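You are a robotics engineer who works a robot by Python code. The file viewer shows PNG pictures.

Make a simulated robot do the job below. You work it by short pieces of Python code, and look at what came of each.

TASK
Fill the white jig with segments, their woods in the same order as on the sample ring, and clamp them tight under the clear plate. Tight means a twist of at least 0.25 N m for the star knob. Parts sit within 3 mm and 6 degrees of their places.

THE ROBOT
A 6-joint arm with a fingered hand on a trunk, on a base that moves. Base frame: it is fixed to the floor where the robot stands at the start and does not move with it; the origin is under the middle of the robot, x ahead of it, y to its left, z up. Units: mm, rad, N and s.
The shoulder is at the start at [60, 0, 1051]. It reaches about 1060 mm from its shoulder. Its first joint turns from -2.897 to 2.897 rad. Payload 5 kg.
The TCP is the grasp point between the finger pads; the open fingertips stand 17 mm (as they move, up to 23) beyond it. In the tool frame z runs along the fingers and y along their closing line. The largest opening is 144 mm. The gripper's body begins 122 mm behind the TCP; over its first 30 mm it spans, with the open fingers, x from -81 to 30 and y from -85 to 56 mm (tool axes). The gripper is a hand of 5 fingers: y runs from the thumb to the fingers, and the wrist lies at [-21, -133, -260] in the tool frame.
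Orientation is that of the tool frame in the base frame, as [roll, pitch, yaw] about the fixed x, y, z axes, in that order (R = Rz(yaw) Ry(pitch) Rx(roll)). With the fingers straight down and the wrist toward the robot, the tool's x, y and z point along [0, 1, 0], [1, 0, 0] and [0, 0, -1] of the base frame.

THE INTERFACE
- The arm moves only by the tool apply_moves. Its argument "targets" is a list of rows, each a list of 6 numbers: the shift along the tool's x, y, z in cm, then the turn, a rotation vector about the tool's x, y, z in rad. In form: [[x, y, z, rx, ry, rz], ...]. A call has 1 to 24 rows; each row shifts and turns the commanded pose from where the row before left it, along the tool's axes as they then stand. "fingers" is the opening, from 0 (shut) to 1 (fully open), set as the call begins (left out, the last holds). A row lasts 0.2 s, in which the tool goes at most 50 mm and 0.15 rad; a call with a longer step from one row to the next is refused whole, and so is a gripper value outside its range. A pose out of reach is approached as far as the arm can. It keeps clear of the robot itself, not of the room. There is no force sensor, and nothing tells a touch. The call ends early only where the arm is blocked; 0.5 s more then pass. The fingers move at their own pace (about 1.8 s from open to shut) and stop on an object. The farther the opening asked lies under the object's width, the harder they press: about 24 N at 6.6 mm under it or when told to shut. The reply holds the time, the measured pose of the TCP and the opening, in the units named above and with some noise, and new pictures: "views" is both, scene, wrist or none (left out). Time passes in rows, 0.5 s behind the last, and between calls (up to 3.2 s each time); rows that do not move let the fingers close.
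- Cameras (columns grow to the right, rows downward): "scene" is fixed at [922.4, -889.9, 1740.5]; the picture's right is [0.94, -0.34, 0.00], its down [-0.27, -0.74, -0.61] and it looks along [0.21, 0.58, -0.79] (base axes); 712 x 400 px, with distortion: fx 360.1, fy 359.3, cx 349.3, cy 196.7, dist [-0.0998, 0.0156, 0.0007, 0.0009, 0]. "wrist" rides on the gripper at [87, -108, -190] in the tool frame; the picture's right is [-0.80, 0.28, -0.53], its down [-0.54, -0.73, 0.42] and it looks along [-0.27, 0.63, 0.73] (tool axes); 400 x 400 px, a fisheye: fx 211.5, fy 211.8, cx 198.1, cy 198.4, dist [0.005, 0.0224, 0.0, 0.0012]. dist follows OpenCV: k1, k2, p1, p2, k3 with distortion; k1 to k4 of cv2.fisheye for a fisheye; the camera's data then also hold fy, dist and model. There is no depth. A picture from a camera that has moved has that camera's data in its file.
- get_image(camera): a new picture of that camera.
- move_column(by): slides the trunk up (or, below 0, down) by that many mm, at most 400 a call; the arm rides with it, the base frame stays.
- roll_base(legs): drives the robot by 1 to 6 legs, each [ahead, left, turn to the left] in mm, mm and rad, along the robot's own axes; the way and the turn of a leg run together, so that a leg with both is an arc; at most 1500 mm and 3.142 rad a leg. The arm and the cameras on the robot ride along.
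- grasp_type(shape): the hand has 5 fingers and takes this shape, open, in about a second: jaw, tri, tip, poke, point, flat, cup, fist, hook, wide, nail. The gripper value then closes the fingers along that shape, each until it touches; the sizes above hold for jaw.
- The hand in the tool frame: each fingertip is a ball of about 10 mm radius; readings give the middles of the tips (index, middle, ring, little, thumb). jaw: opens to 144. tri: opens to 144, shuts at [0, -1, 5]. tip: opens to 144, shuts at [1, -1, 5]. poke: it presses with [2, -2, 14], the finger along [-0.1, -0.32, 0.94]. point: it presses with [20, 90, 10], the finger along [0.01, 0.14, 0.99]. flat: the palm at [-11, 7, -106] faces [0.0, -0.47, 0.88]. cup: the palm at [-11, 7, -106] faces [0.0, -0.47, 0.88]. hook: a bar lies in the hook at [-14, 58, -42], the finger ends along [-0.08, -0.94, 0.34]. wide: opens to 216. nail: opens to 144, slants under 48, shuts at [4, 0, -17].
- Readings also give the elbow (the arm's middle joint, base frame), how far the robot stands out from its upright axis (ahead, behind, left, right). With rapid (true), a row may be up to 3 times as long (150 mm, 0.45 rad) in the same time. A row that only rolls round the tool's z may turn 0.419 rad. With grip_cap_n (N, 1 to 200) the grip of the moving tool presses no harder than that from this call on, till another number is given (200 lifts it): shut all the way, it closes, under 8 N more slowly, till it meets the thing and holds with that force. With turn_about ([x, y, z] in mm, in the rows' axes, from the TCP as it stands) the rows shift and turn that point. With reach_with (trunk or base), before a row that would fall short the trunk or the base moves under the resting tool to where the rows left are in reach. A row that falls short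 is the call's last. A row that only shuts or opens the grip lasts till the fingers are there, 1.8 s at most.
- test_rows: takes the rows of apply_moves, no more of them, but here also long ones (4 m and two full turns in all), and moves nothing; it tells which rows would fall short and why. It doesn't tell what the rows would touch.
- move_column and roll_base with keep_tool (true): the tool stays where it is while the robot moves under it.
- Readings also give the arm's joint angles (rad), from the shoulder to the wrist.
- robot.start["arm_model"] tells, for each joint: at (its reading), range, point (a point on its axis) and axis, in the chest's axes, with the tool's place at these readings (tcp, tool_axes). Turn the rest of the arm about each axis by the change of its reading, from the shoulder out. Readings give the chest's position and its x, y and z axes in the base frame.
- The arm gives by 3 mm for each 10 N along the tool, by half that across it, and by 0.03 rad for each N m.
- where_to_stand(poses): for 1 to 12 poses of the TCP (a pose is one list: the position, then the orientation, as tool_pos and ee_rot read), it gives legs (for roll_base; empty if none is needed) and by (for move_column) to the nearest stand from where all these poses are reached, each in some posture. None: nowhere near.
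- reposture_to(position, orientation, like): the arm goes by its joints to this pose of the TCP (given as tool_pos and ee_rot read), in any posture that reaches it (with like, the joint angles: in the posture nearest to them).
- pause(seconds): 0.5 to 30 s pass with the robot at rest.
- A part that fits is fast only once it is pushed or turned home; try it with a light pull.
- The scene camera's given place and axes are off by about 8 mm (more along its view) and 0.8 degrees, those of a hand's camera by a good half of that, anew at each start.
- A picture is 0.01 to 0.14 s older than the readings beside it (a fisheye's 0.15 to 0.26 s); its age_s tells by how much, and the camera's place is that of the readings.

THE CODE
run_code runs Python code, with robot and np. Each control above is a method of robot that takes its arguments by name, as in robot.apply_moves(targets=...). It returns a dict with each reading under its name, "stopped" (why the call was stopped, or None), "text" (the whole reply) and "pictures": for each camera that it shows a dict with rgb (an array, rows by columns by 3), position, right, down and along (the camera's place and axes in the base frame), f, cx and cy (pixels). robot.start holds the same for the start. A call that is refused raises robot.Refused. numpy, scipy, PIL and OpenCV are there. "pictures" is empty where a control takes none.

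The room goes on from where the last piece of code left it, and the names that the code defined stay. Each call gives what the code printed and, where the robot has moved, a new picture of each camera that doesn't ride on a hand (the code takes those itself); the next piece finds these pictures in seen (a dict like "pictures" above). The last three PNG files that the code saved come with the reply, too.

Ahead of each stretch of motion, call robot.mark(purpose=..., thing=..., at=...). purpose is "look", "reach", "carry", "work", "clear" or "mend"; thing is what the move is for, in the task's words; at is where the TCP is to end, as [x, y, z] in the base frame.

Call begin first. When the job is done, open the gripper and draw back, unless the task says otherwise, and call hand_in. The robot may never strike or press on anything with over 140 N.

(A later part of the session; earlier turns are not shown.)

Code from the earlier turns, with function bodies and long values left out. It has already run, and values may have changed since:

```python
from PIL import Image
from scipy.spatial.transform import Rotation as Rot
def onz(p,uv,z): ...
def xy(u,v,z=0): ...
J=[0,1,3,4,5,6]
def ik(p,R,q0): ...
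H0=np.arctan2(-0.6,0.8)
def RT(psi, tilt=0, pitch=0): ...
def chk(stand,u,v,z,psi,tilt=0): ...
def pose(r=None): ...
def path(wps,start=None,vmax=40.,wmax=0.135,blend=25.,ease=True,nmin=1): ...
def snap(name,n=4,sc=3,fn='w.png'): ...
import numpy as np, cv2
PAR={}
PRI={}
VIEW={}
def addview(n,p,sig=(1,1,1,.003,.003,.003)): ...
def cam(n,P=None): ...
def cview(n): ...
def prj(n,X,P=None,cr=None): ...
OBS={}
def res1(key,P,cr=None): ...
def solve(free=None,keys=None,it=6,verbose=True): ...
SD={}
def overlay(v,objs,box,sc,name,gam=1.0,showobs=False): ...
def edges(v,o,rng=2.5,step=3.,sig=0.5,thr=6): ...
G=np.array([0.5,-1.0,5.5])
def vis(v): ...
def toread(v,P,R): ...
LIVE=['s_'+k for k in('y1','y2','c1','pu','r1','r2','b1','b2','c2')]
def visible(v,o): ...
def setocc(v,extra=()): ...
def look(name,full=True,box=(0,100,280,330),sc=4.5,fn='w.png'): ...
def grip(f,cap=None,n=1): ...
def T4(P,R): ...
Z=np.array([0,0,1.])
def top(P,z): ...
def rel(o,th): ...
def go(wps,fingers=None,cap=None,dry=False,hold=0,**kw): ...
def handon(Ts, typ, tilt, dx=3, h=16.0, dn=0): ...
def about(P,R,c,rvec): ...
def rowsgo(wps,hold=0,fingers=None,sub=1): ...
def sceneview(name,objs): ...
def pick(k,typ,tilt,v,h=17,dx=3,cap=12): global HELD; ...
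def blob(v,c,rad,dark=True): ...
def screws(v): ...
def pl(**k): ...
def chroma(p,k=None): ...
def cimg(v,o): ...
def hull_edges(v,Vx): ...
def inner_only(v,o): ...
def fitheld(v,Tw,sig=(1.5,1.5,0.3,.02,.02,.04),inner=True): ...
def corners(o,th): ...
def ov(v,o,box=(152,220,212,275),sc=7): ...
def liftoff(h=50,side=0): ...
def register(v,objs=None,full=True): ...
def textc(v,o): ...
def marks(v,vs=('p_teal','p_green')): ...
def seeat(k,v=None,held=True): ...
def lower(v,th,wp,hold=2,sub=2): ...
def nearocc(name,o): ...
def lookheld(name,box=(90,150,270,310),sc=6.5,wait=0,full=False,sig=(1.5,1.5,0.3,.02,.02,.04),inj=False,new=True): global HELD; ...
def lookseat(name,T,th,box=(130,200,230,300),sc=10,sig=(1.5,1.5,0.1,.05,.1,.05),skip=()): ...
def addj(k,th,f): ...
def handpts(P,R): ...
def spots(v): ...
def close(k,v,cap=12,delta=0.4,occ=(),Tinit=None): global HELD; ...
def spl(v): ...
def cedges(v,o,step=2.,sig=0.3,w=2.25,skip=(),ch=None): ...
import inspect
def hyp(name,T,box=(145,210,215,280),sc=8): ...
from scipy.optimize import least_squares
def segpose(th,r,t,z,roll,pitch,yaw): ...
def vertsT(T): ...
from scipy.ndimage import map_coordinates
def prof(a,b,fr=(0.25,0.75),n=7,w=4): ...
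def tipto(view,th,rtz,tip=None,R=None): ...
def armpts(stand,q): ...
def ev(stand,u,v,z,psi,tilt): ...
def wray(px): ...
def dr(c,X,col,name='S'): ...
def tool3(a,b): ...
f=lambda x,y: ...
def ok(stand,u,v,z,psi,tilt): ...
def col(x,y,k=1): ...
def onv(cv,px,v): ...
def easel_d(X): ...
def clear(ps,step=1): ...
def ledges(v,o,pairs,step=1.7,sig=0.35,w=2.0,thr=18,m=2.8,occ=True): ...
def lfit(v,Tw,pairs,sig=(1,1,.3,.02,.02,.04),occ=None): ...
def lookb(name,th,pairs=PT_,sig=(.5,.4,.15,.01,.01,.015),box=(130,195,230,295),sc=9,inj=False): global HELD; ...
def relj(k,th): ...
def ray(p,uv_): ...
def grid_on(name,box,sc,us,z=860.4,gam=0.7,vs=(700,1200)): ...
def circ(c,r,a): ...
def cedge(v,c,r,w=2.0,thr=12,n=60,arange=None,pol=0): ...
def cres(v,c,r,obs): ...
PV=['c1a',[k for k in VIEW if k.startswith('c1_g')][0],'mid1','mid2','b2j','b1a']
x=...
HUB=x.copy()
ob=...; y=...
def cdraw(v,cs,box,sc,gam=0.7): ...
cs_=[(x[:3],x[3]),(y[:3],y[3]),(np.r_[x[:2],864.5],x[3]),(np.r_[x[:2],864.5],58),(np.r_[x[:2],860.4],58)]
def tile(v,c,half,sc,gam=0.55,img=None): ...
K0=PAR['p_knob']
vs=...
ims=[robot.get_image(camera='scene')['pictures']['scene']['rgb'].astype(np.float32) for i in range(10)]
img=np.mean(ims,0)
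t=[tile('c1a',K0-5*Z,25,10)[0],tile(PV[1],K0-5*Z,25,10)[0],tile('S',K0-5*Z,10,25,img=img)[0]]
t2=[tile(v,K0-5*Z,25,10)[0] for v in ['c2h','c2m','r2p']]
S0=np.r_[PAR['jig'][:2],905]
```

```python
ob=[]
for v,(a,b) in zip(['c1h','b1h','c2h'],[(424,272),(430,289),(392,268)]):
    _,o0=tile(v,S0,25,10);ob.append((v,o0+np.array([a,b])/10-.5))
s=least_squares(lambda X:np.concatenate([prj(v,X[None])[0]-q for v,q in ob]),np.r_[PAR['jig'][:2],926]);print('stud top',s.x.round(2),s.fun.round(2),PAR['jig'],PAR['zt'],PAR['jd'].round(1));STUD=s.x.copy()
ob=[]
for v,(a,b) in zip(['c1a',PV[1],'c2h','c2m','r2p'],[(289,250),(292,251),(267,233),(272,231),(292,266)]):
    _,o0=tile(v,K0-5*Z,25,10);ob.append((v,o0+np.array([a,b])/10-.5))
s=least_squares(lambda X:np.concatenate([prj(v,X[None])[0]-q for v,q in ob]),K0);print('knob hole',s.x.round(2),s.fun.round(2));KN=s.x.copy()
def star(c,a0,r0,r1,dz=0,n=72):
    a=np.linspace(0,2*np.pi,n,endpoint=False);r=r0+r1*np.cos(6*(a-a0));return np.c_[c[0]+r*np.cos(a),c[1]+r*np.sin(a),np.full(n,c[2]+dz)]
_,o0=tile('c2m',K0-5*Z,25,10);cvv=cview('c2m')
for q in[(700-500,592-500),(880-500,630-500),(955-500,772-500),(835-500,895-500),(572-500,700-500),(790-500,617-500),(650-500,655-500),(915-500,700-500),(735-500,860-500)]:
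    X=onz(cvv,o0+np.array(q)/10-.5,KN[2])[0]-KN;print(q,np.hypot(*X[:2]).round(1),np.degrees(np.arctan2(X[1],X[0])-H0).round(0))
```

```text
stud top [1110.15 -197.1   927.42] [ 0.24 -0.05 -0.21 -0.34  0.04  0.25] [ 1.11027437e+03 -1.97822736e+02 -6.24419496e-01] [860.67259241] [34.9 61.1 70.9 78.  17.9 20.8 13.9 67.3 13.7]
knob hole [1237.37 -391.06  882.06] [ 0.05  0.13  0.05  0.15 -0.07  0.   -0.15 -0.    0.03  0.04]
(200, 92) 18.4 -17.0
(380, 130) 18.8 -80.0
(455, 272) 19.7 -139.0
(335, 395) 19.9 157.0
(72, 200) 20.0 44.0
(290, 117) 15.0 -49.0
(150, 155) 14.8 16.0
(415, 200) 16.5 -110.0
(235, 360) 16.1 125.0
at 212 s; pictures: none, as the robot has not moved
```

```python
def yawrange(st,u=1007,v=509,z=938,tilt=0,verbose=False):
    bu,bv,hd,cz=st;Rb=Rot.from_euler('z',H0+np.radians(hd)).as_matrix();cb=xy(bu,bv,cz);p=Rb.T@(xy(u,v,z)-cb)
    q0,e=chk(st,u,v,z,-90,tilt);res={}
    for dr_ in(1,-1):
        q=q0.copy()
        for k in range(0,30):
            psi=-90+dr_*10*k;q,e=ik(p,Rb.T@RT(psi,tilt),q);res[psi]=(q[J].copy(),e)
            if e>0.5: break
    ks=sorted(res)
    if verbose:
        for k in ks[::2]: print(k,res[k][0].round(2),round(res[k][1],1))
    good=[k for k in ks if res[k][1]<0.5 and res[k][0][1]>-0.42 and res[k][0][2]<2.53 and res[k][0][4]>0.25 and res[k][0][4]<2.75 and abs(res[k][0][5])<2.92]
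    runs=[]
    for k in good:
        if runs and k-runs[-1][1]==10: runs[-1][1]=k
        else: runs.append([k,k])
    return runs
print(yawrange((611,658,1,1090),verbose=True))
for st in[(611,658,1,1000),(611,658,1,900),(560,658,1,1000),(500,658,1,1000),(470,600,1,950),(470,600,1,1050)]: print(st,yawrange(st))
```

```text
-250 [ 0.64  0.29  1.94 -0.19  1.81  3.  ] 16.6
-230 [ 0.52  0.32  1.9  -0.37  1.86  2.84] 0.0
-210 [ 0.42  0.33  1.88 -0.55  1.91  2.62] 0.0
-190 [ 0.33  0.31  1.91 -0.69  1.9   2.42] 0.0
-170 [ 0.24  0.26  1.98 -0.81  1.83  2.25] 0.0
-150 [ 0.17  0.19  2.07 -0.91  1.71  2.12] 0.0
-130 [ 0.1   0.09  2.19 -0.99  1.55  1.99] 0.0
-110 [ 0.07 -0.02  2.33 -1.07  1.36  1.87] 0.0
-90 [ 0.07 -0.15  2.46 -1.12  1.14  1.73] 0.0
-70 [ 0.14 -0.27  2.57 -1.13  0.88  1.52] 2.7
[[-230, -80]]
(611, 658, 1, 1000) [[-240, -80], [10, 80]]
(611, 658, 1, 900) [[-250, -90], [20, 80]]
(560, 658, 1, 1000) [[-240, 90]]
(500, 658, 1, 1000) [[-230, 90]]
(470, 600, 1, 950) [[-230, 100]]
(470, 600, 1, 1050) [[-220, 100]]
at 212 s; pictures: none, as the robot has not moved
```

```python
P0,R0=pose();xs=R0[:,0]*[1,1,0]
Rg=RT(-105,0);Pg=np.r_[HUB[:2],PAR['zt'][0]+18.5]-Rg@G
liftoff(52,4)
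p=snap('ring1',n=6,fn=None);addview('ring1',p);register('ring1',full=False)
im=overlay('ring1',['j_c2','j_b1','j_r2'],(90,200,230,340),7,'c.png',showobs=False,gam=0.75)
robot.mark(purpose='reach',thing='clear plate',at=[float(a) for a in Pg])
P0,R0=pose()
Ph,Rh=toread('ring1',Pg+30*Z,Rg)
wps=[(P0+xy(30,8,14),RT(-93,13)),(Ph+xy(-18,-8,30),RT(-103,2)),(Ph,Rh)]
ps=path(wps);o_=clear(ps);assert o_[:,:3].min()>38
go(wps,fingers=0.37,hold=2)
p=look('pla',box=(40,100,280,340),sc=4.5,full=False)
Image.fromarray(cdraw('pla',[(HUB[:3],HUB[3]),(HUB[:3],4.16)],(40,100,280,340),4.5)).save('w.png')
```

```text
t 213.3 stopped None pos [1089.4, -243.5, 953.0] [1018.  459.  953.] rot [-3.119, 0.298, -0.64] w 31.3
  q [0.206, 0.08, 0.0, 2.173, -1.127, 1.375, 1.293] base [884.0, 159.8, -0.627] chest [886.4, 163.1, 1089.0] tips [-0.1, 26.0, 5.9] [0.1, -26.9, 3.6]
  err [ 0.7  1.  -0.7] [-0.07 -0.09  0.17]
{'jig': 42, 's_pu': 26, 'j_y1': 15, 'j_y2': 14, 'j_r1': 11, 'j_r2': 8, 'j_c1': 9, 'j_b2': 15, 'j_b1': 0, 'j_c2': 9}
vis-read [ 2.7 -0.3 -3.9] [-0.24 -0.24 -0.13] sd [0.39 0.42 0.37]
min clearances arm/easel, hand/easel, wall, lowest hand z [114. 173. 169. 955.] at [7 6 7 7] qmin [-0.    0.08  1.87 -1.13  1.38  1.29] qmax [ 0.21  0.37  2.17 -1.07  1.45  1.79]
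rows 7 ikerr 0.0 max dq [0.05 0.06 0.06 0.01 0.03 0.1 ] qend [-0.    0.37  1.87 -1.07  1.42  1.79] reach ok
t 215.8 stopped None pos [1256.2, -270.9, 920.4] [1168.  537.  920.] rot [-3.14, 0.006, -0.904] w 52.3
  q [0.003, 0.372, 0.0, 1.869, -1.072, 1.415, 1.787] base [884.0, 159.8, -0.627] chest [886.9, 163.0, 1089.1] tips [0.0, 35.9, 6.1] [-0.1, -37.9, 4.1]
  err [-0.7 -4.3  1.8] [ 0.05 -0.06 -0.06] angs [-104.93, 0.34, 0.09]
{'jig': 0, 's_pu': 7, 'j_y1': 0, 'j_y2': 0, 'j_r1': 0, 'j_r2': 0, 'j_c1': 0, 'j_b2': 0, 'j_b1': 0, 'j_c2': 0}
vis-read [ 4.   1.5 -1.6] [-0.01 -0.23  0.01] sd [0.77 0.79 0.76]
at 216 s; pictures: scene, c.png, w.png
```

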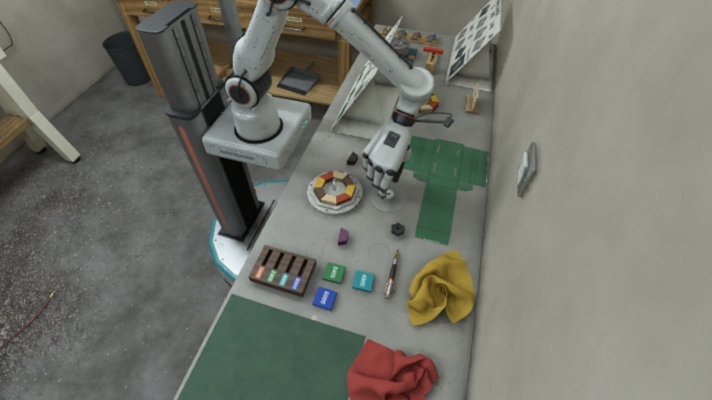

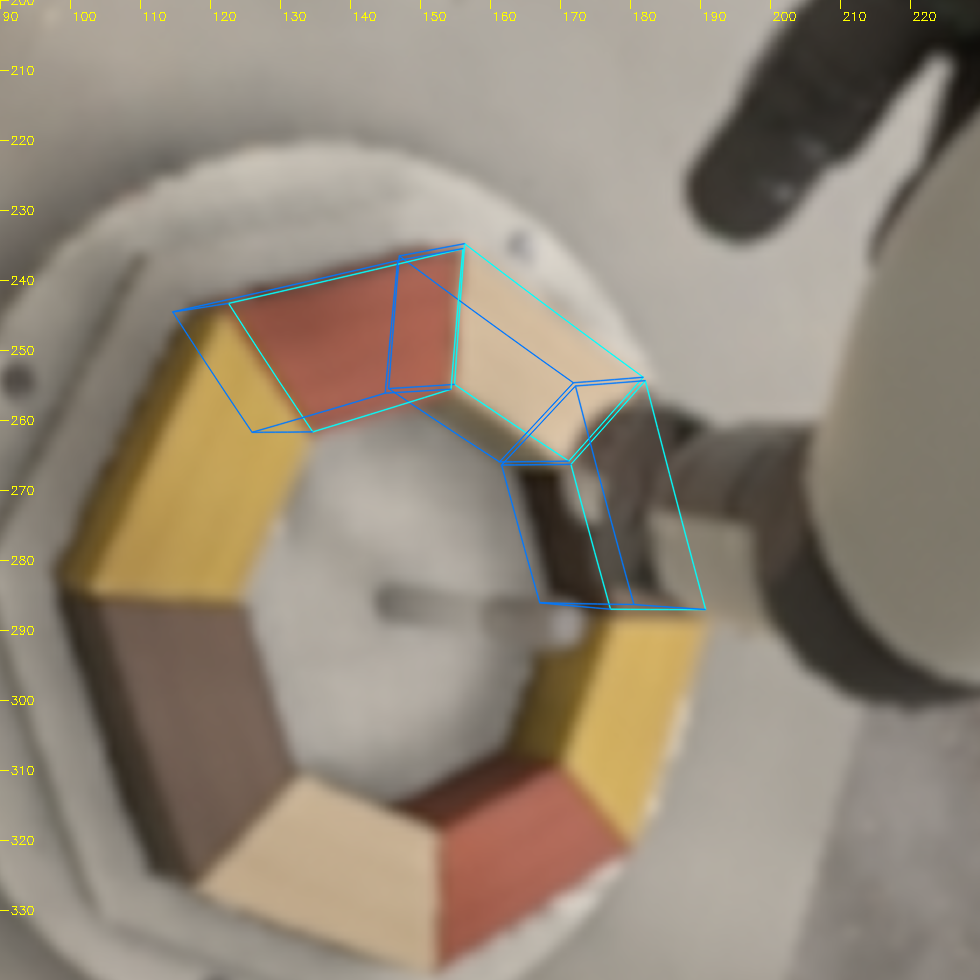

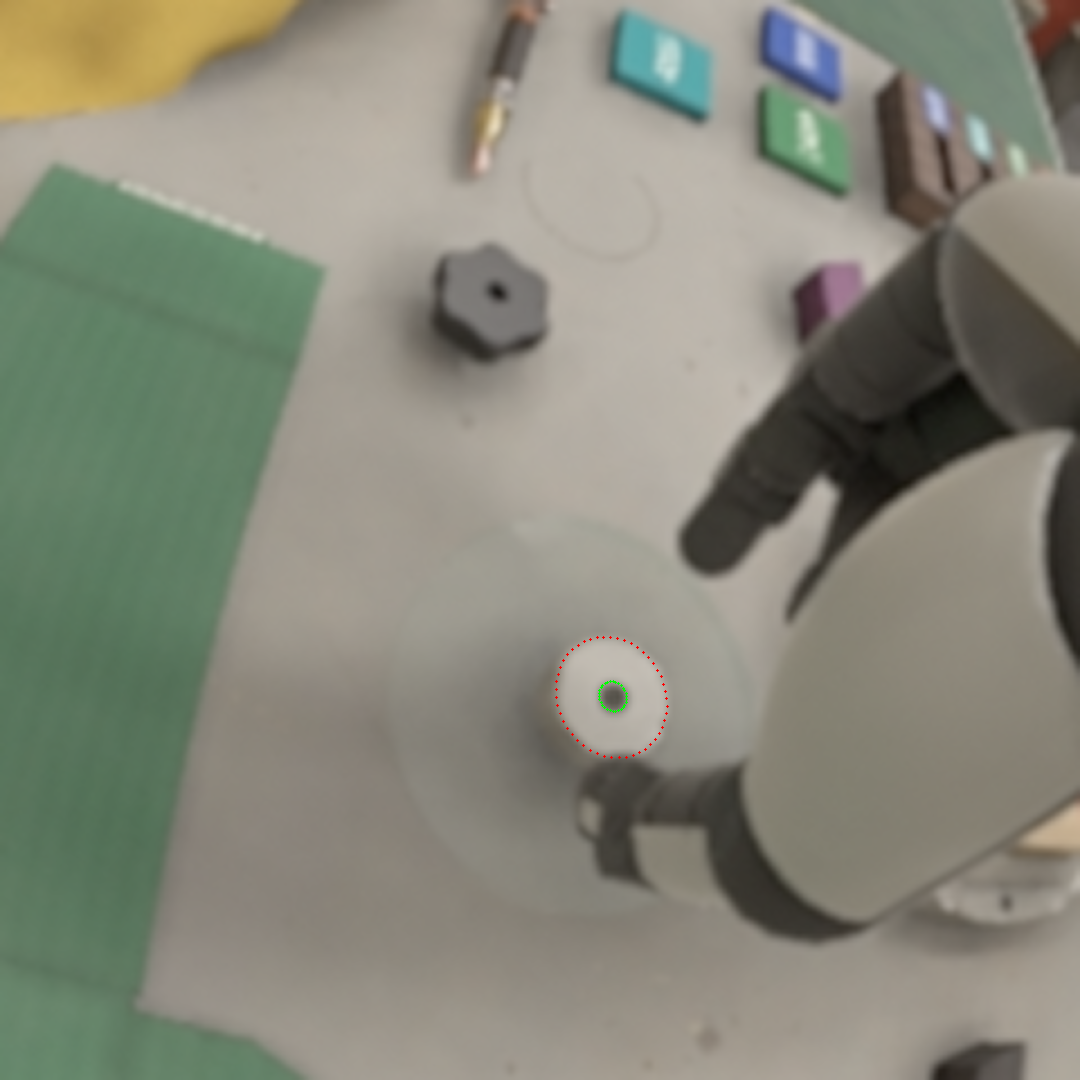

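```python
def blob(v,X,rad=5,dark=True):
    q=prj(v,np.array(X)[None])[0];a=VIEW[v]['rgb'].astype(float).mean(2);yy,xx=np.mgrid[:400,:400]
    for it in range(4):
        d=np.hypot(xx-q[0],yy-q[1]);bg=np.median(a[(d>rad)&(d<rad+1.5)]);w_=np.clip((bg-a) if dark else (a-bg),0,None)*(d<=rad);w_=np.clip(w_-0.25*w_.max(),0,None)
        q=np.array([(w_*xx).sum(),(w_*yy).sum()])/w_.sum()
    return q
def regx(name,hub=True,knob=True,verbose=True):
    k='v_'+name;m,sg=PRI[k][0],np.array(PRI[k][1])
    for it in range(2):
        ob=cedge(name,HUB[:3],HUB[3],pol=1,thr=18) if hub else [];oh=cedge(name,HUB[:3]+0.5*Z,4.16,pol=-1,n=16) if hub else []
        kb=blob(name,KN,4.5) if knob else None;ks=[q for q in OBS if q[0]==name]
        def f(x):
            PAR[k][:]=x;r=[(x-m)/sg]+[res1(q,PAR) for q in ks]
            if hub: r+=[cres(name,HUB[:3],HUB[3],ob)/0.8,cres(name,HUB[:3]+0.5*Z,4.16,oh)/0.6]
            if knob: r.append((prj(name,KN[None])[0]-kb)/0.2)
            return np.concatenate(r)
        s=least_squares(f,PAR[k].copy(),x_scale=sg,loss='soft_l1');f(s.x)
    if verbose: print(name,'hub n',len(ob),len(oh),'res',cres(name,HUB[:3],HUB[3],ob).std().round(2) if hub else '','knob',(prj(name,KN[None])[0]-kb).round(2) if knob else '','vis-read',(vis(name)[0]-VIEW[name]['P']).round(1),'sd',np.sqrt(np.diag(np.linalg.inv(s.jac.T@s.jac)))[:3].round(2))
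print(marks('pla'));regx('pla')
print('G rel hub',(vis('pla')[0]+vis('pla')[1]@G-HUB[:3]).round(1))
w=[toread('pla',Pg+d*Z,Rg) for d in(20,10,3,0)]
rowsgo(w,hold=2)
def snapreg(name,prev,hub=True,knob=True,n=8,held=False):
    p=snap(name,n=n,fn=None);p['held']=held;addview(name,p,(1.3,1.3,1.1,.002,.002,.002));PAR['v_'+name][:]=PAR['v_'+prev]
    for o in ['jig']+LIVE:
        if visible(name,o): edges(name,o,rng=2.5)
    marks(name);regx(name,hub,knob);return p
setocc('pla',[])
p=snapreg('plb','pla')
Pv,Rv=vis('plb');print('G rel hub (tool axes)',(Rv.T@(Pv+Rv@G-HUB[:3])).round(1),'G height',(Pv+Rv@G)[2]-PAR['zt'][0])
Image.fromarray(cdraw('plb',[(HUB[:3],HUB[3]),(HUB[:3],4.16)],(120,180,250,310),7)).save('w.png')
```

```text
['p_teal']
pla hub n 60 16 res 0.29 knob [0.39 0.22] vis-read [ 3.9  1.2 -1.8] sd [0.54 0.55 0.76]
G rel hub [ 0.5 -2.7 31.6]
t 217.1 stopped None pos [1257.2, -267.5, 885.2] [1166.  540.  885.] rot [3.135, 0.001, -0.904] w 52.5
  q [-0.005, 0.424, 0.0, 1.895, -1.073, 1.347, 1.878] base [884.0, 159.7, -0.627] chest [887.0, 163.0, 1089.1] tips [0.0, 35.9, 6.1] [-0.1, -37.9, 4.1]
  err [ 1.5  0.6 -1.3] [-0.11  0.07  0.04]
plb hub n 42 16 res 0.42 knob [ 0.05 -0.08] vis-read [ 0.9  1.3 -0.7] sd [0.45 0.44 0.64]
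G rel hub (tool axes) [-1.4  0.7  2.5] G height 18.363127741101835
at 217 s; pictures: scene, w.png
```

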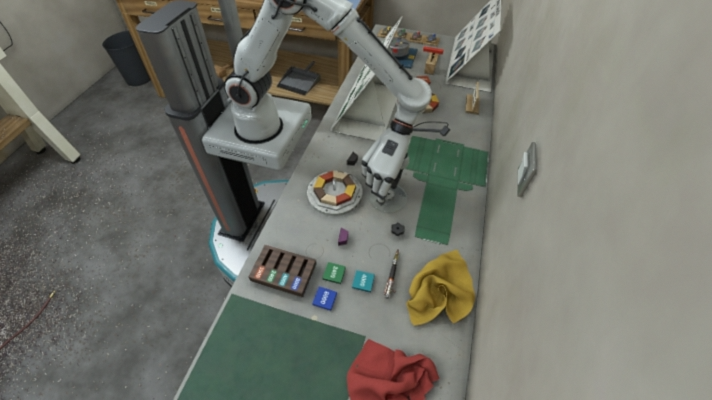

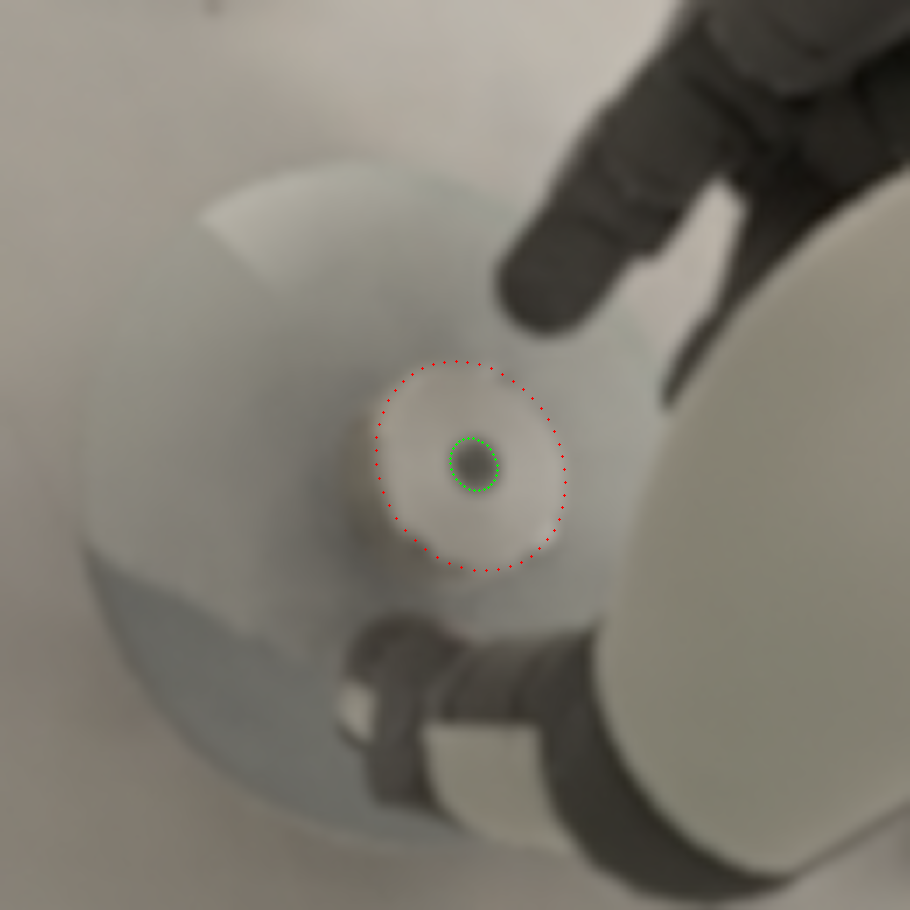

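```python
def tipfit(name,px,y):
    Pv,Rv=vis(name);s=least_squares(lambda a:prj(name,(Pv+Rv@np.array([a[0],y,a[1]]))[None])[0]-px,[0,5]);return s.x.round(1)
tp=np.array(p['r']['fingertips']);print(tp[[0,4]],prj('plb',Pv+tp[[0,4]]@Rv.T))
print(tipfit('plb',np.array([197.9,220.2]),tp[0,1]),tipfit('plb',np.array([177.8,276.2]),tp[4,1]))
```

```text
[[  0.   35.9   6.1]
 [ -0.1 -37.9   4.1]] [[197.02580422 220.41749229]
 [177.4097727  276.90838399]]
[-0.4  4.8] [0.8 1.5]
at 217 s; pictures: none, as the robot has not moved
```

```python
P0,R0=pose()
rowsgo([(P0+1.5*R0[:,0]-0.5*R0[:,1]-0.2*Z,R0)],hold=1,fingers=0.29)
p=snapreg('plc','plb')
Pv,Rv=vis('plc');print('G rel hub (tool axes)',(Rv.T@(Pv+Rv@G-HUB[:3])).round(1),'G height',(Pv+Rv@G)[2]-PAR['zt'][0])
r=grip(0,16,n=2)
p=snap('pld',n=8,fn=None);p['held']=True
for a in('position','right','down','along'): p[a]=VIEW['plc'][a]
addview('pld',p,(1.2,1.2,1.0,.002,.002,.002));PAR['v_pld'][:]=PAR['v_plc']
q=blob('pld',HUB[:3],6);q0=blob('plc',HUB[:3],6);print(q,q0)
X=onz(cview('pld'),q,HUB[2])[0]-onz(cview('plc'),q0,HUB[2])[0];print('hub moved',(Rv.T@X).round(2))
Image.fromarray(cdraw('pld',[(HUB[:3]+X,HUB[3]),(HUB[:3]+X,4.16)],(120,180,250,310),7)).save('w.png')
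```

```text
t 218.0 stopped None pos [1257.6, -269.6, 885.9] [1168.  539.  886.] rot [3.138, 0.003, -0.905] w 40.1
  q [-0.003, 0.429, 0.0, 1.89, -1.073, 1.347, 1.876] base [884.0, 159.8, -0.627] chest [887.0, 162.9, 1089.0] tips [1.4, 23.9, 3.7] [0.8, -26.8, 2.9]
  err [-0.9 -1.2  0.9] [ 0.2  -0.06 -0.06]
plc hub n 56 16 res 0.53 knob [ 0.06 -0.18] vis-read [ 1.5  1.9 -1.5] sd [0.45 0.46 0.61]
G rel hub (tool axes) [0.3 0.9 2.6] G height 18.192184174417548
t 219.1 stopped None pos [1257.8, -269.7, 886.2] [1168.  539.  886.] rot [3.138, 0.003, -0.905] w 33.0
  q [-0.005, 0.429, 0.0, 1.89, -1.073, 1.347, 1.876] base [884.0, 159.7, -0.627] chest [887.0, 162.9, 1089.1] tips [0.9, 22.7, 5.0] [0.4, -25.3, 3.4]
[189.44361611 245.2854557 ] [188.58524577 246.82604717]
hub moved [-0.34  2.18  0.01]
at 219 s; pictures: scene, w.png
```

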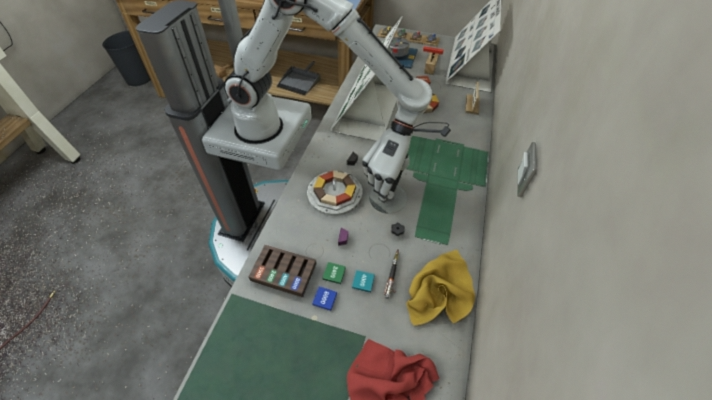

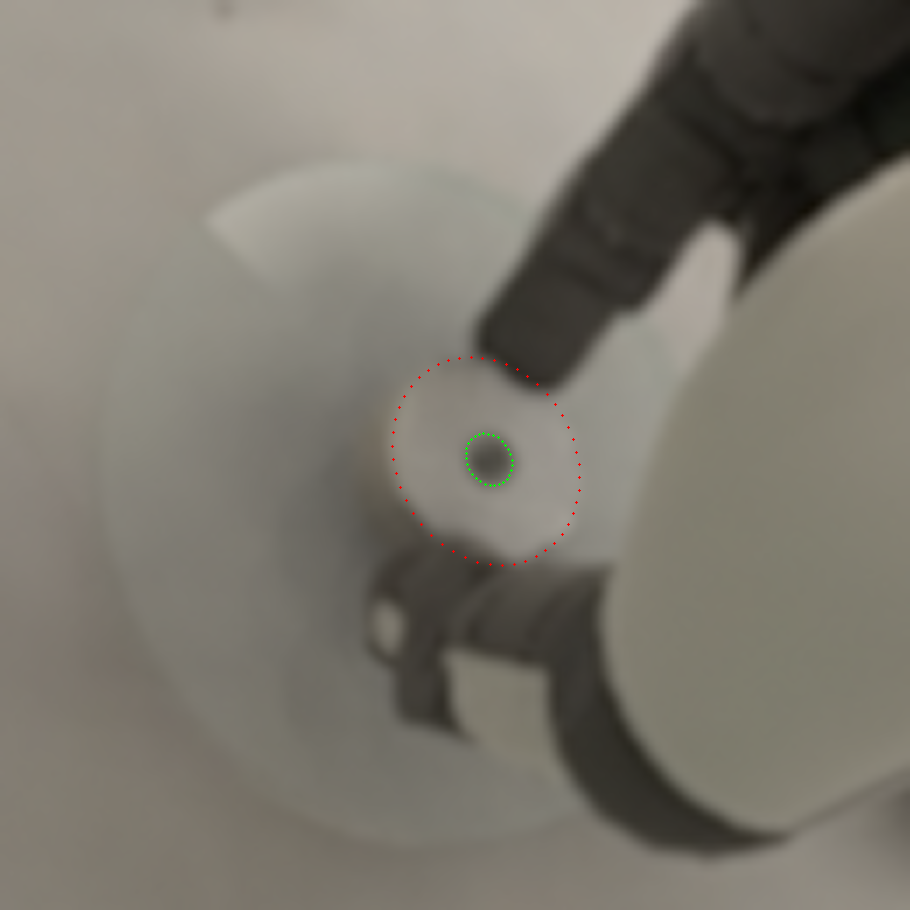

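```python
HP=np.linalg.inv(T4(Pv,Rv))@T4(np.r_[(HUB[:3]+X)[:2],PAR['zt'][0]],RT(-105,0)@np.diag([1,-1,-1]))  # plate frame: origin at bottom centre, z up
print(HP.round(3));HH=HUB[2]-PAR['zt'][0]
SX=0.5*(STUD[:2]+PAR['jig'][:2])
def plate_pose(zb,dxy=(0,0)):
    T=T4(np.r_[SX+dxy,zb],RT(-105,0)@np.diag([1,-1,-1]))@np.linalg.inv(HP);return T[:3,3],T[:3,:3]
ZSEG=PAR['zt'][0]+PAR['jd'][6]+21
robot.mark(purpose='carry',thing='clear plate',at=[float(a) for a in plate_pose(ZSEG)[0]])
Ph,Rh=plate_pose(STUD[2]+7);Ph=Ph-np.array([2.8,1.0,-1.6]);P0,R0=pose();Rh=toread('plc',Ph,Rh)[1]
wps=[(P0+30*Z,R0),(np.r_[P0[:2]+0.15*(Ph-P0)[:2],972],R0),(np.r_[P0[:2]+0.9*(Ph-P0)[:2],978],Rh),(Ph,Rh)]
ps=path(wps,vmax=28)
print([(int(np.linalg.norm(P[:2]-SX)),int(P[2]-P0[2]+860.7)) for P,R in ps])
go(wps,hold=2,vmax=28)
p=snap('ple',n=8,fn=None);p['held']=True;addview('ple',p,(1.5,1.5,1.2,.002,.002,.002));PAR['v_ple'][:3]=[2.8,1,-1.6]
overlay('ple',['jig']+[k for k in LIVE if k[0]=='j'],(90,170,260,340),6.5,'w.png',showobs=False,gam=0.8);
```

```text
[[ 1.0000e+00  1.0000e-03 -1.0000e-03 -1.0900e-01]
 [ 1.0000e-03 -1.0000e+00  5.0000e-03  1.7400e-01]
 [-1.0000e-03 -5.0000e-03 -1.0000e+00  2.3699e+01]
 [ 0.0000e+00  0.0000e+00  0.0000e+00  1.0000e+00]]
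[(164, 860), (164, 874), (158, 900), (148, 925), (129, 944), (102, 948), (75, 949), (48, 950), (21, 949), (4, 941), (2, 934)]
rows 10 ikerr 0.0 max dq [0.02 0.07 0.08 0.01 0.05 0.05] qend [ 0.08 -0.1   2.34 -1.09  1.36  1.76] reach ok
t 222.4 stopped None pos [1107.7, -196.1, 958.1] [1004.  508.  958.] rot [3.138, 0.003, -0.907] w 32.6
  q [0.075, -0.098, 0.0, 2.349, -1.091, 1.363, 1.772] base [884.0, 159.8, -0.627] chest [886.4, 163.2, 1089.1] tips [0.9, 22.7, 5.0] [0.4, -25.3, 3.4]
  err [-0.   2.3 -1.6] [ 0.    0.   -0.11] angs [-105.1, 0.17, -0.21]
at 222 s; pictures: scene, w.png
```

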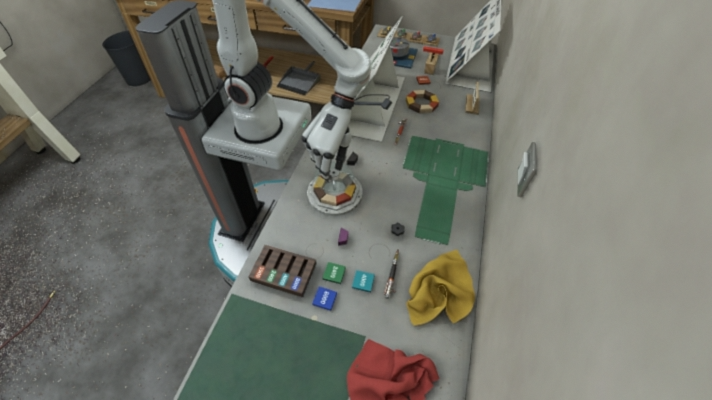

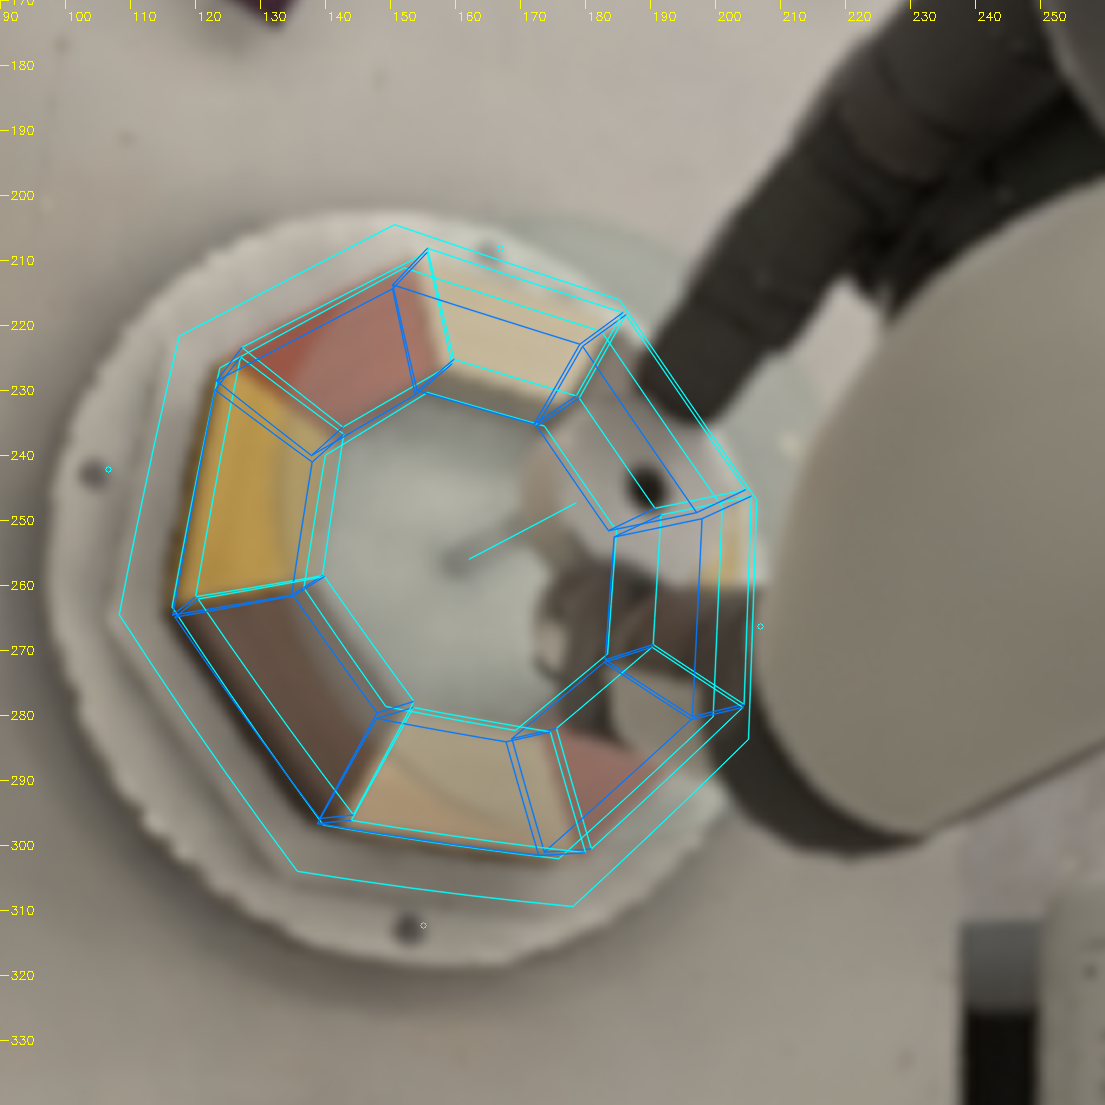

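```python
def regjig(name,hull=None,rngs=(4,3,2),segs=True):
    objs=[q for q in ['jig']+LIVE if visible(name,q) and (segs or q[0]!='j' or q=='jig')]
    for rng in rngs:
        setocc(name,[('x',hull)] if hull is not None else []);ns=[edges(name,q,rng=rng) for q in objs];sc_=None
        if rng<=3: sc_=screws(name)
        solve(free=['v_'+name],keys=[k for k in OBS if k[0]==name],it=3,verbose=False)
    Pv,Rv=vis(name);p=VIEW[name];print(dict(zip(objs,ns)),sc_);print('vis',Pv.round(1),'vis-read',(Pv-p['P']).round(1),np.degrees(Rot.from_matrix(Rv@p['R'].T).as_rotvec()).round(2),'sd',SD['v_'+name][:3].round(2))
def lookplate(name,prev=None,new=True,box=(110,190,230,310),sc=8):
    if new:
        p=snap(name,n=8,fn=None);p['held']=True;addview(name,p,(1.5,1.5,1.2,.002,.002,.002));PAR['v_'+name][:]=PAR['v_'+prev]
    Tp=T4(*vis(name))@HP;a=np.linspace(0,6.28,24)
    hull=cv2.convexHull(prj(name,np.r_[circ(Tp[:3,3]+HH*Z,17.5,a),circ(Tp[:3,3]+3*Z,17.5,a)]).astype(np.float32))
    regjig(name,hull)
    Tp=T4(*vis(name))@HP;top_=(Tp@[0,0,HH,1])[:3];q=blob(name,top_,6);Xh=onz(cview(name),q,top_[2])[0]
    print('hole px',q.round(2),'moved in grip',(Xh-top_)[:2].round(2),'| bottom centre - stud top',(Tp[:3,3]-np.r_[SX,STUD[2]]).round(2),'with hole corr',(Tp[:3,3]+(Xh-top_)-np.r_[SX,STUD[2]]).round(2),'above segs',(Tp[2,3]-ZSEG).round(1),'tilt',np.degrees(Tp[:2,2]).round(1))
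    im=overlay(name,['jig'],box,sc,None,showobs=False,gam=0.8)
    for c_,r_,col_ in[(top_,16.78,(255,0,0)),(Tp[:3,3]+4*Z,16.78,(255,0,255)),(Tp[:3,3],57,(0,255,0)),(Tp[:3,3]+4*Z,57,(255,255,0))]:
        for k in (prj(name,circ(c_,r_,np.linspace(0,2*np.pi,int(20+r_),endpoint=False)))+.5-np.array(box[:2]))*sc: cv2.circle(im,tuple(np.int32(k)),1,col_,-1)
    Image.fromarray(im).save('w.png');return Tp
Tp=lookplate('ple',new=False)
```

```text
Traceback (most recent call last):
  File "code156", line 13, in lookplate
    regjig(name,hull)
    ~~~~~~^^^^^^^^^^^
  File "code156", line 5, in regjig
    if rng<=3: sc_=screws(name)
                   ~~~~~~^^^^^^
  File "code45", line 19, in screws
    b=blob(v,c,3.2/dist*211)
  File "code152", line 2, in blob
    q=prj(v,np.array(X)[None])[0];a=VIEW[v]['rgb'].astype(float).mean(2);yy,xx=np.mgrid[:400,:400]
      ~~~^^^^^^^^^^^^^^^^^^^^^
ValueError: cannot reshape array of size 2 into shape (3)
at 222 s; pictures: none, as the robot has not moved
```

```python
import dis
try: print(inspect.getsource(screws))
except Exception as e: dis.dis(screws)
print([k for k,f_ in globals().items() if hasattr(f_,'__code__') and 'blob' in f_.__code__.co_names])
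```

```text
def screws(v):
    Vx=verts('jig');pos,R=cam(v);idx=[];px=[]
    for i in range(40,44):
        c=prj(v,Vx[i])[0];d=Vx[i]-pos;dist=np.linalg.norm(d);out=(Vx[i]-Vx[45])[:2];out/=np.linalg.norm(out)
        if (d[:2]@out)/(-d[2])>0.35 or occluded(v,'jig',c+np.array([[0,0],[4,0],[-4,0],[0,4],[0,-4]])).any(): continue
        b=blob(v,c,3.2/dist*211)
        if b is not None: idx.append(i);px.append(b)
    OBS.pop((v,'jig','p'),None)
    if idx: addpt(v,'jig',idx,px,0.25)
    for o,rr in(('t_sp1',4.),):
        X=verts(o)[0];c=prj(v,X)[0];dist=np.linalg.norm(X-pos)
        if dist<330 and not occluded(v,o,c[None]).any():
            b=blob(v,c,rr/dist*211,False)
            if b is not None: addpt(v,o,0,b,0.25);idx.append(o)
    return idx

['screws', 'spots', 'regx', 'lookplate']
at 222 s; pictures: none, as the robot has not moved
```

```python
def blob(v,X,rad=5,dark=True):
    X=np.array(X,float);q=prj(v,X[None])[0] if len(X)==3 else X.copy();q0=q.copy()
    if not(8<q[0]<392 and 8<q[1]<392): return None
    if len(X)==2: rad=rad+1.0
    a=VIEW[v]['rgb'].astype(float).mean(2);yy,xx=np.mgrid[:400,:400]
    for it in range(5):
        d=np.hypot(xx-q[0],yy-q[1]);bg=np.median(a[(d>rad)&(d<rad+1.5)]);w_=np.clip((bg-a) if dark else (a-bg),0,None)*(d<=rad)
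        if w_.max()<12: return None
        w_=np.clip(w_-(0.25 if len(X)==3 else 0.45)*w_.max(),0,None);q=np.array([(w_*xx).sum(),(w_*yy).sum()])/w_.sum()
    return q if len(X)==3 or np.linalg.norm(q-q0)<2.5 else None
Tp=lookplate('ple',new=False)
```

```text
{'jig': 27, 's_pu': 14, 'j_y1': 4, 'j_y2': 0, 'j_r1': 6, 'j_r2': 7, 'j_c1': 3, 'j_b2': 14, 'j_b1': 2, 'j_c2': 11} [40, 41]
vis [1110.7 -194.1  958.5] vis-read [3.  2.  0.4] [-0.14  0.03  0.09] sd [0.47 0.51 0.48]
hole px [189.47 245.01] moved in grip [-0.16 -0.11] | bottom centre - stud top [0.12 3.32 7.36] with hole corr [-0.04  3.21  7.36] above segs 39.2 tilt [ 0. -0.]
at 222 s; pictures: w.png
```

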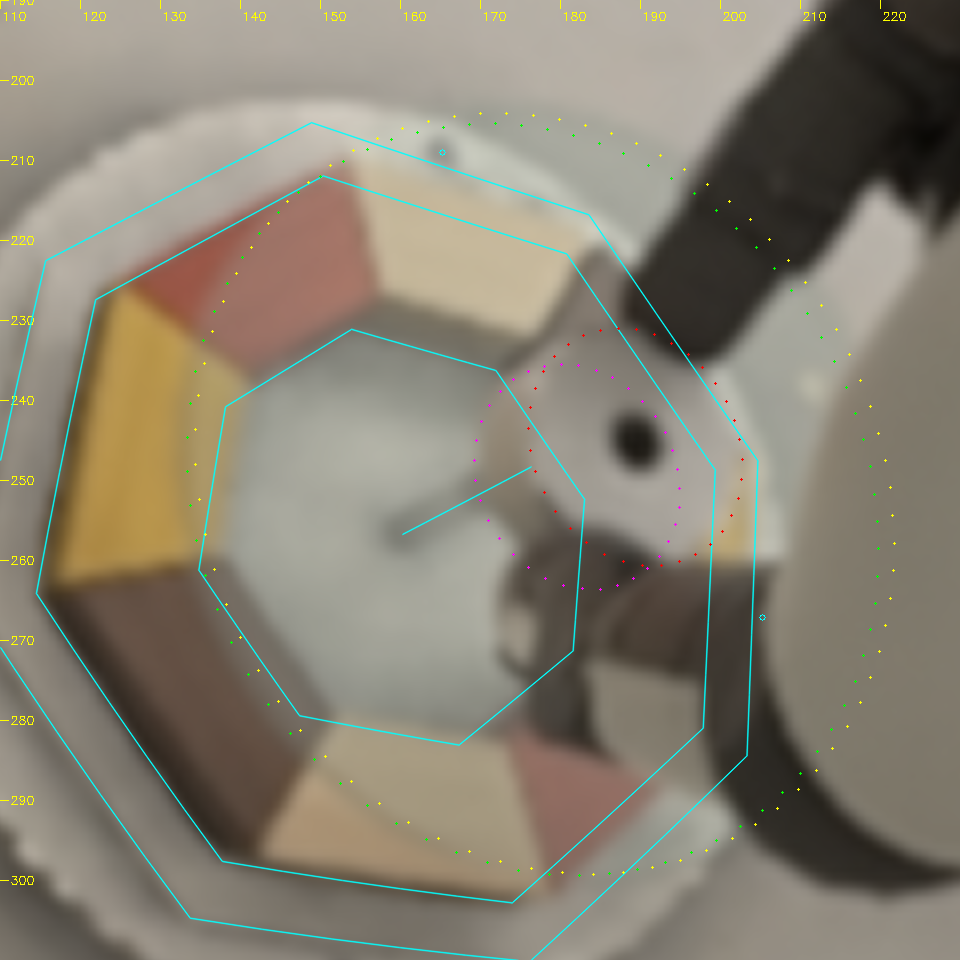

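```python
HP[:3,3]+=vis('ple')[1].T@np.array([-0.16,-0.11,0])
rowsgo([toread('ple',*plate_pose(STUD[2]+z_)) for z_ in(5,2.5)],hold=2)
Tp=lookplate('plf','ple')
```

```text
t 223.4 stopped None pos [1108.2, -197.9, 954.4] [1005.  507.  954.] rot [3.138, 0.003, -0.905] w 32.6
  q [0.08, -0.082, 0.0, 2.347, -1.091, 1.347, 1.784] base [884.0, 159.8, -0.627] chest [886.4, 163.3, 1089.1] tips [0.9, 22.7, 5.0] [0.4, -25.3, 3.4]
  err [0.5 1.4 1.2] [0.01 0.02 0.07]
{'jig': 32, 's_pu': 15, 'j_y1': 4, 'j_y2': 0, 'j_r1': 6, 'j_r2': 7, 'j_c1': 3, 'j_b2': 15, 'j_b1': 0, 'j_c2': 12} [40, 41]
vis [1110.5 -198.2  952.7] vis-read [ 2.3 -0.3 -1.7] [-0.18 -0.01 -0.03] sd [0.45 0.5  0.45]
hole px [189.47 245.04] moved in grip [0.02 0.03] | bottom centre - stud top [-0.18 -0.9   1.54] with hole corr [-0.16 -0.86  1.54] above segs 33.4 tilt [-0.  0.]
at 223 s; pictures: scene, w.png
```

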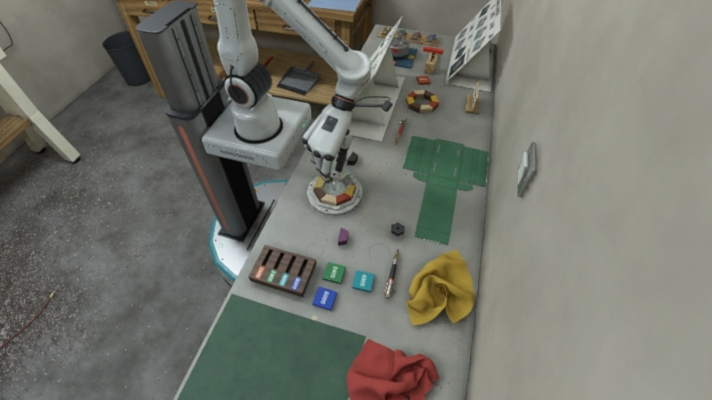

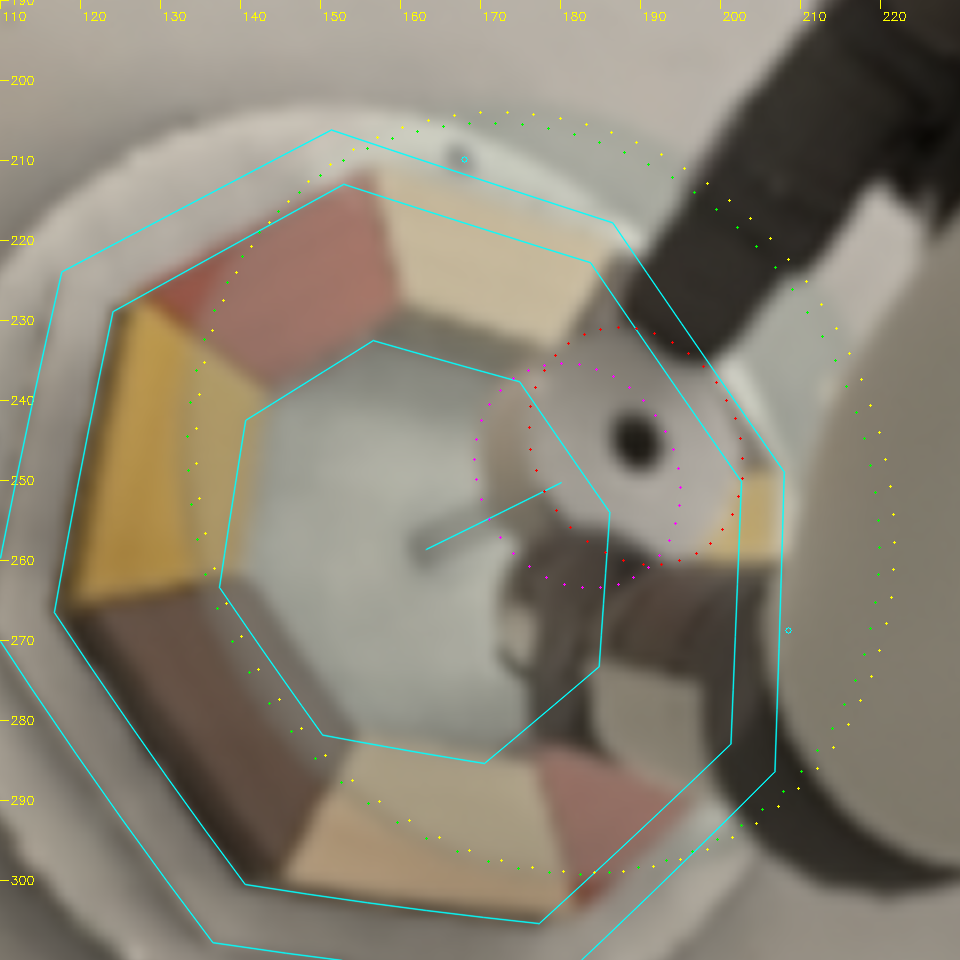

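```python
rowsgo([toread('plf',*plate_pose(STUD[2]+z_,np.array([0.1,-0.4]))) for z_ in(-1.5,-4.5)],hold=2)
Tp=lookplate('plg','plf')
```

```text
t 224.3 stopped None pos [1107.3, -199.2, 946.7] [1005.  505.  947.] rot [3.138, 0.003, -0.907] w 32.6
  q [0.08, -0.07, 0.0, 2.354, -1.091, 1.33, 1.805] base [884.0, 159.7, -0.627] chest [886.4, 163.3, 1089.1] tips [0.9, 22.7, 5.0] [0.4, -25.3, 3.4]
  err [-1.2 -1.8 -1.7] [-0.03 -0.02 -0.16]
{'jig': 32, 's_pu': 16, 'j_y1': 13, 'j_y2': 0, 'j_r1': 5, 'j_r2': 7, 'j_c1': 3, 'j_b2': 15, 'j_b1': 1, 'j_c2': 13} [40, 41]
vis [1110.8 -197.9  946.2] vis-read [ 3.5  1.3 -0.5] [-0.16  0.    0.13] sd [0.44 0.48 0.45]
hole px [189.49 245.02] moved in grip [-0.02  0.02] | bottom centre - stud top [ 0.08 -0.59 -4.94] with hole corr [ 0.05 -0.57 -4.94] above segs 26.9 tilt [-0.  0.]
at 224 s; pictures: scene, w.png
```

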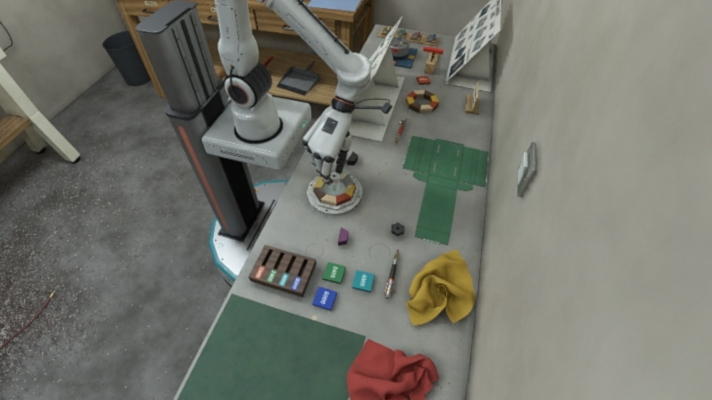

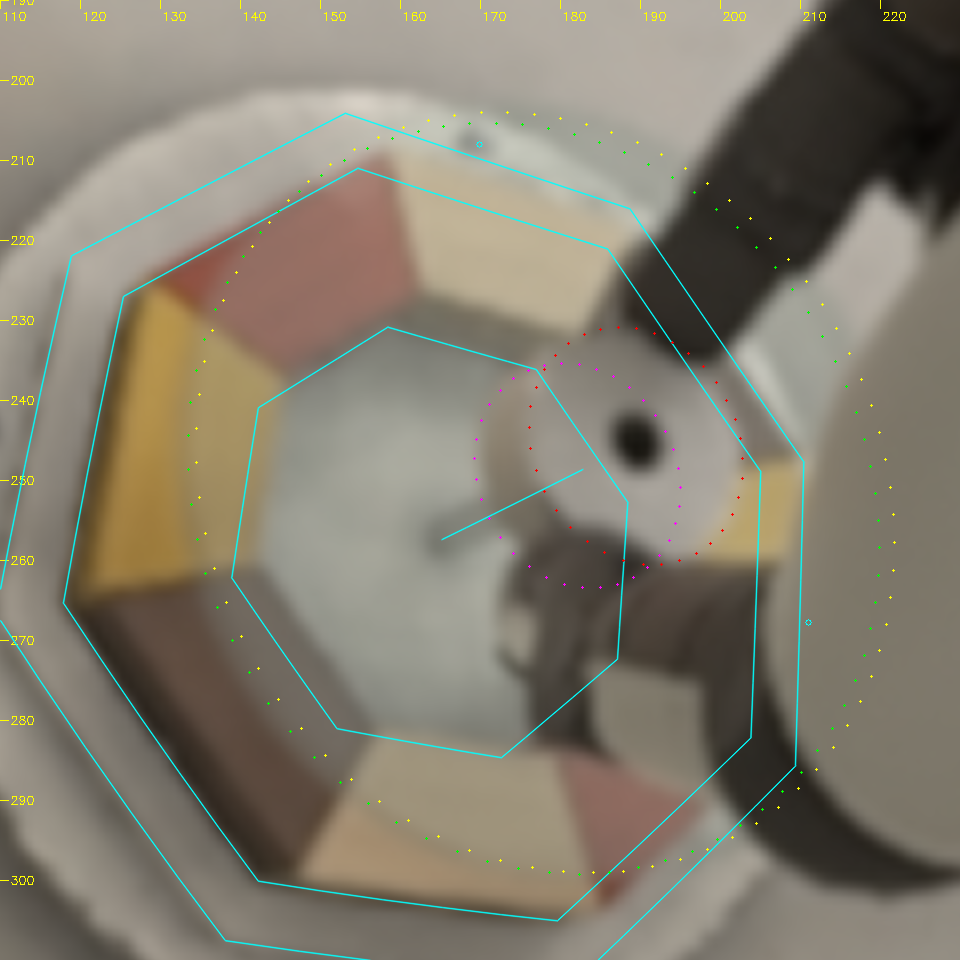

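```python
rowsgo([toread('plg',*plate_pose(ZSEG+z_,np.array([0.1,-0.3]))) for z_ in(20,12,5,1.5,0.2)],hold=2)
Tp=lookplate('plh','plg')
```

```text
t 225.8 stopped None pos [1107.6, -197.2, 920.8] [1004.  507.  921.] rot [3.138, 0.001, -0.905] w 32.6
  q [0.08, -0.017, 0.0, 2.379, -1.093, 1.258, 1.887] base [884.0, 159.8, -0.627] chest [886.4, 163.3, 1089.1] tips [0.9, 22.7, 5.0] [0.4, -25.3, 3.4]
  err [0.3 1.7 0.8] [-0.1  -0.08  0.11]
{'jig': 37, 's_pu': 18, 'j_y1': 14, 'j_y2': 0, 'j_r1': 2, 'j_r2': 7, 'j_c1': 2, 'j_b2': 15, 'j_b1': 1, 'j_c2': 13} [40, 41]
vis [1110.5 -197.4  920.5] vis-read [ 2.9 -0.2 -0.3] [-0.1   0.   -0.04] sd [0.4  0.43 0.42]
hole px [191.03 243.47] moved in grip [-2.77 -0.74] | bottom centre - stud top [ -0.15  -0.18 -30.65] with hole corr [ -2.92  -0.92 -30.65] above segs 1.2 tilt [-0.1  0. ]
at 226 s; pictures: scene, w.png
```

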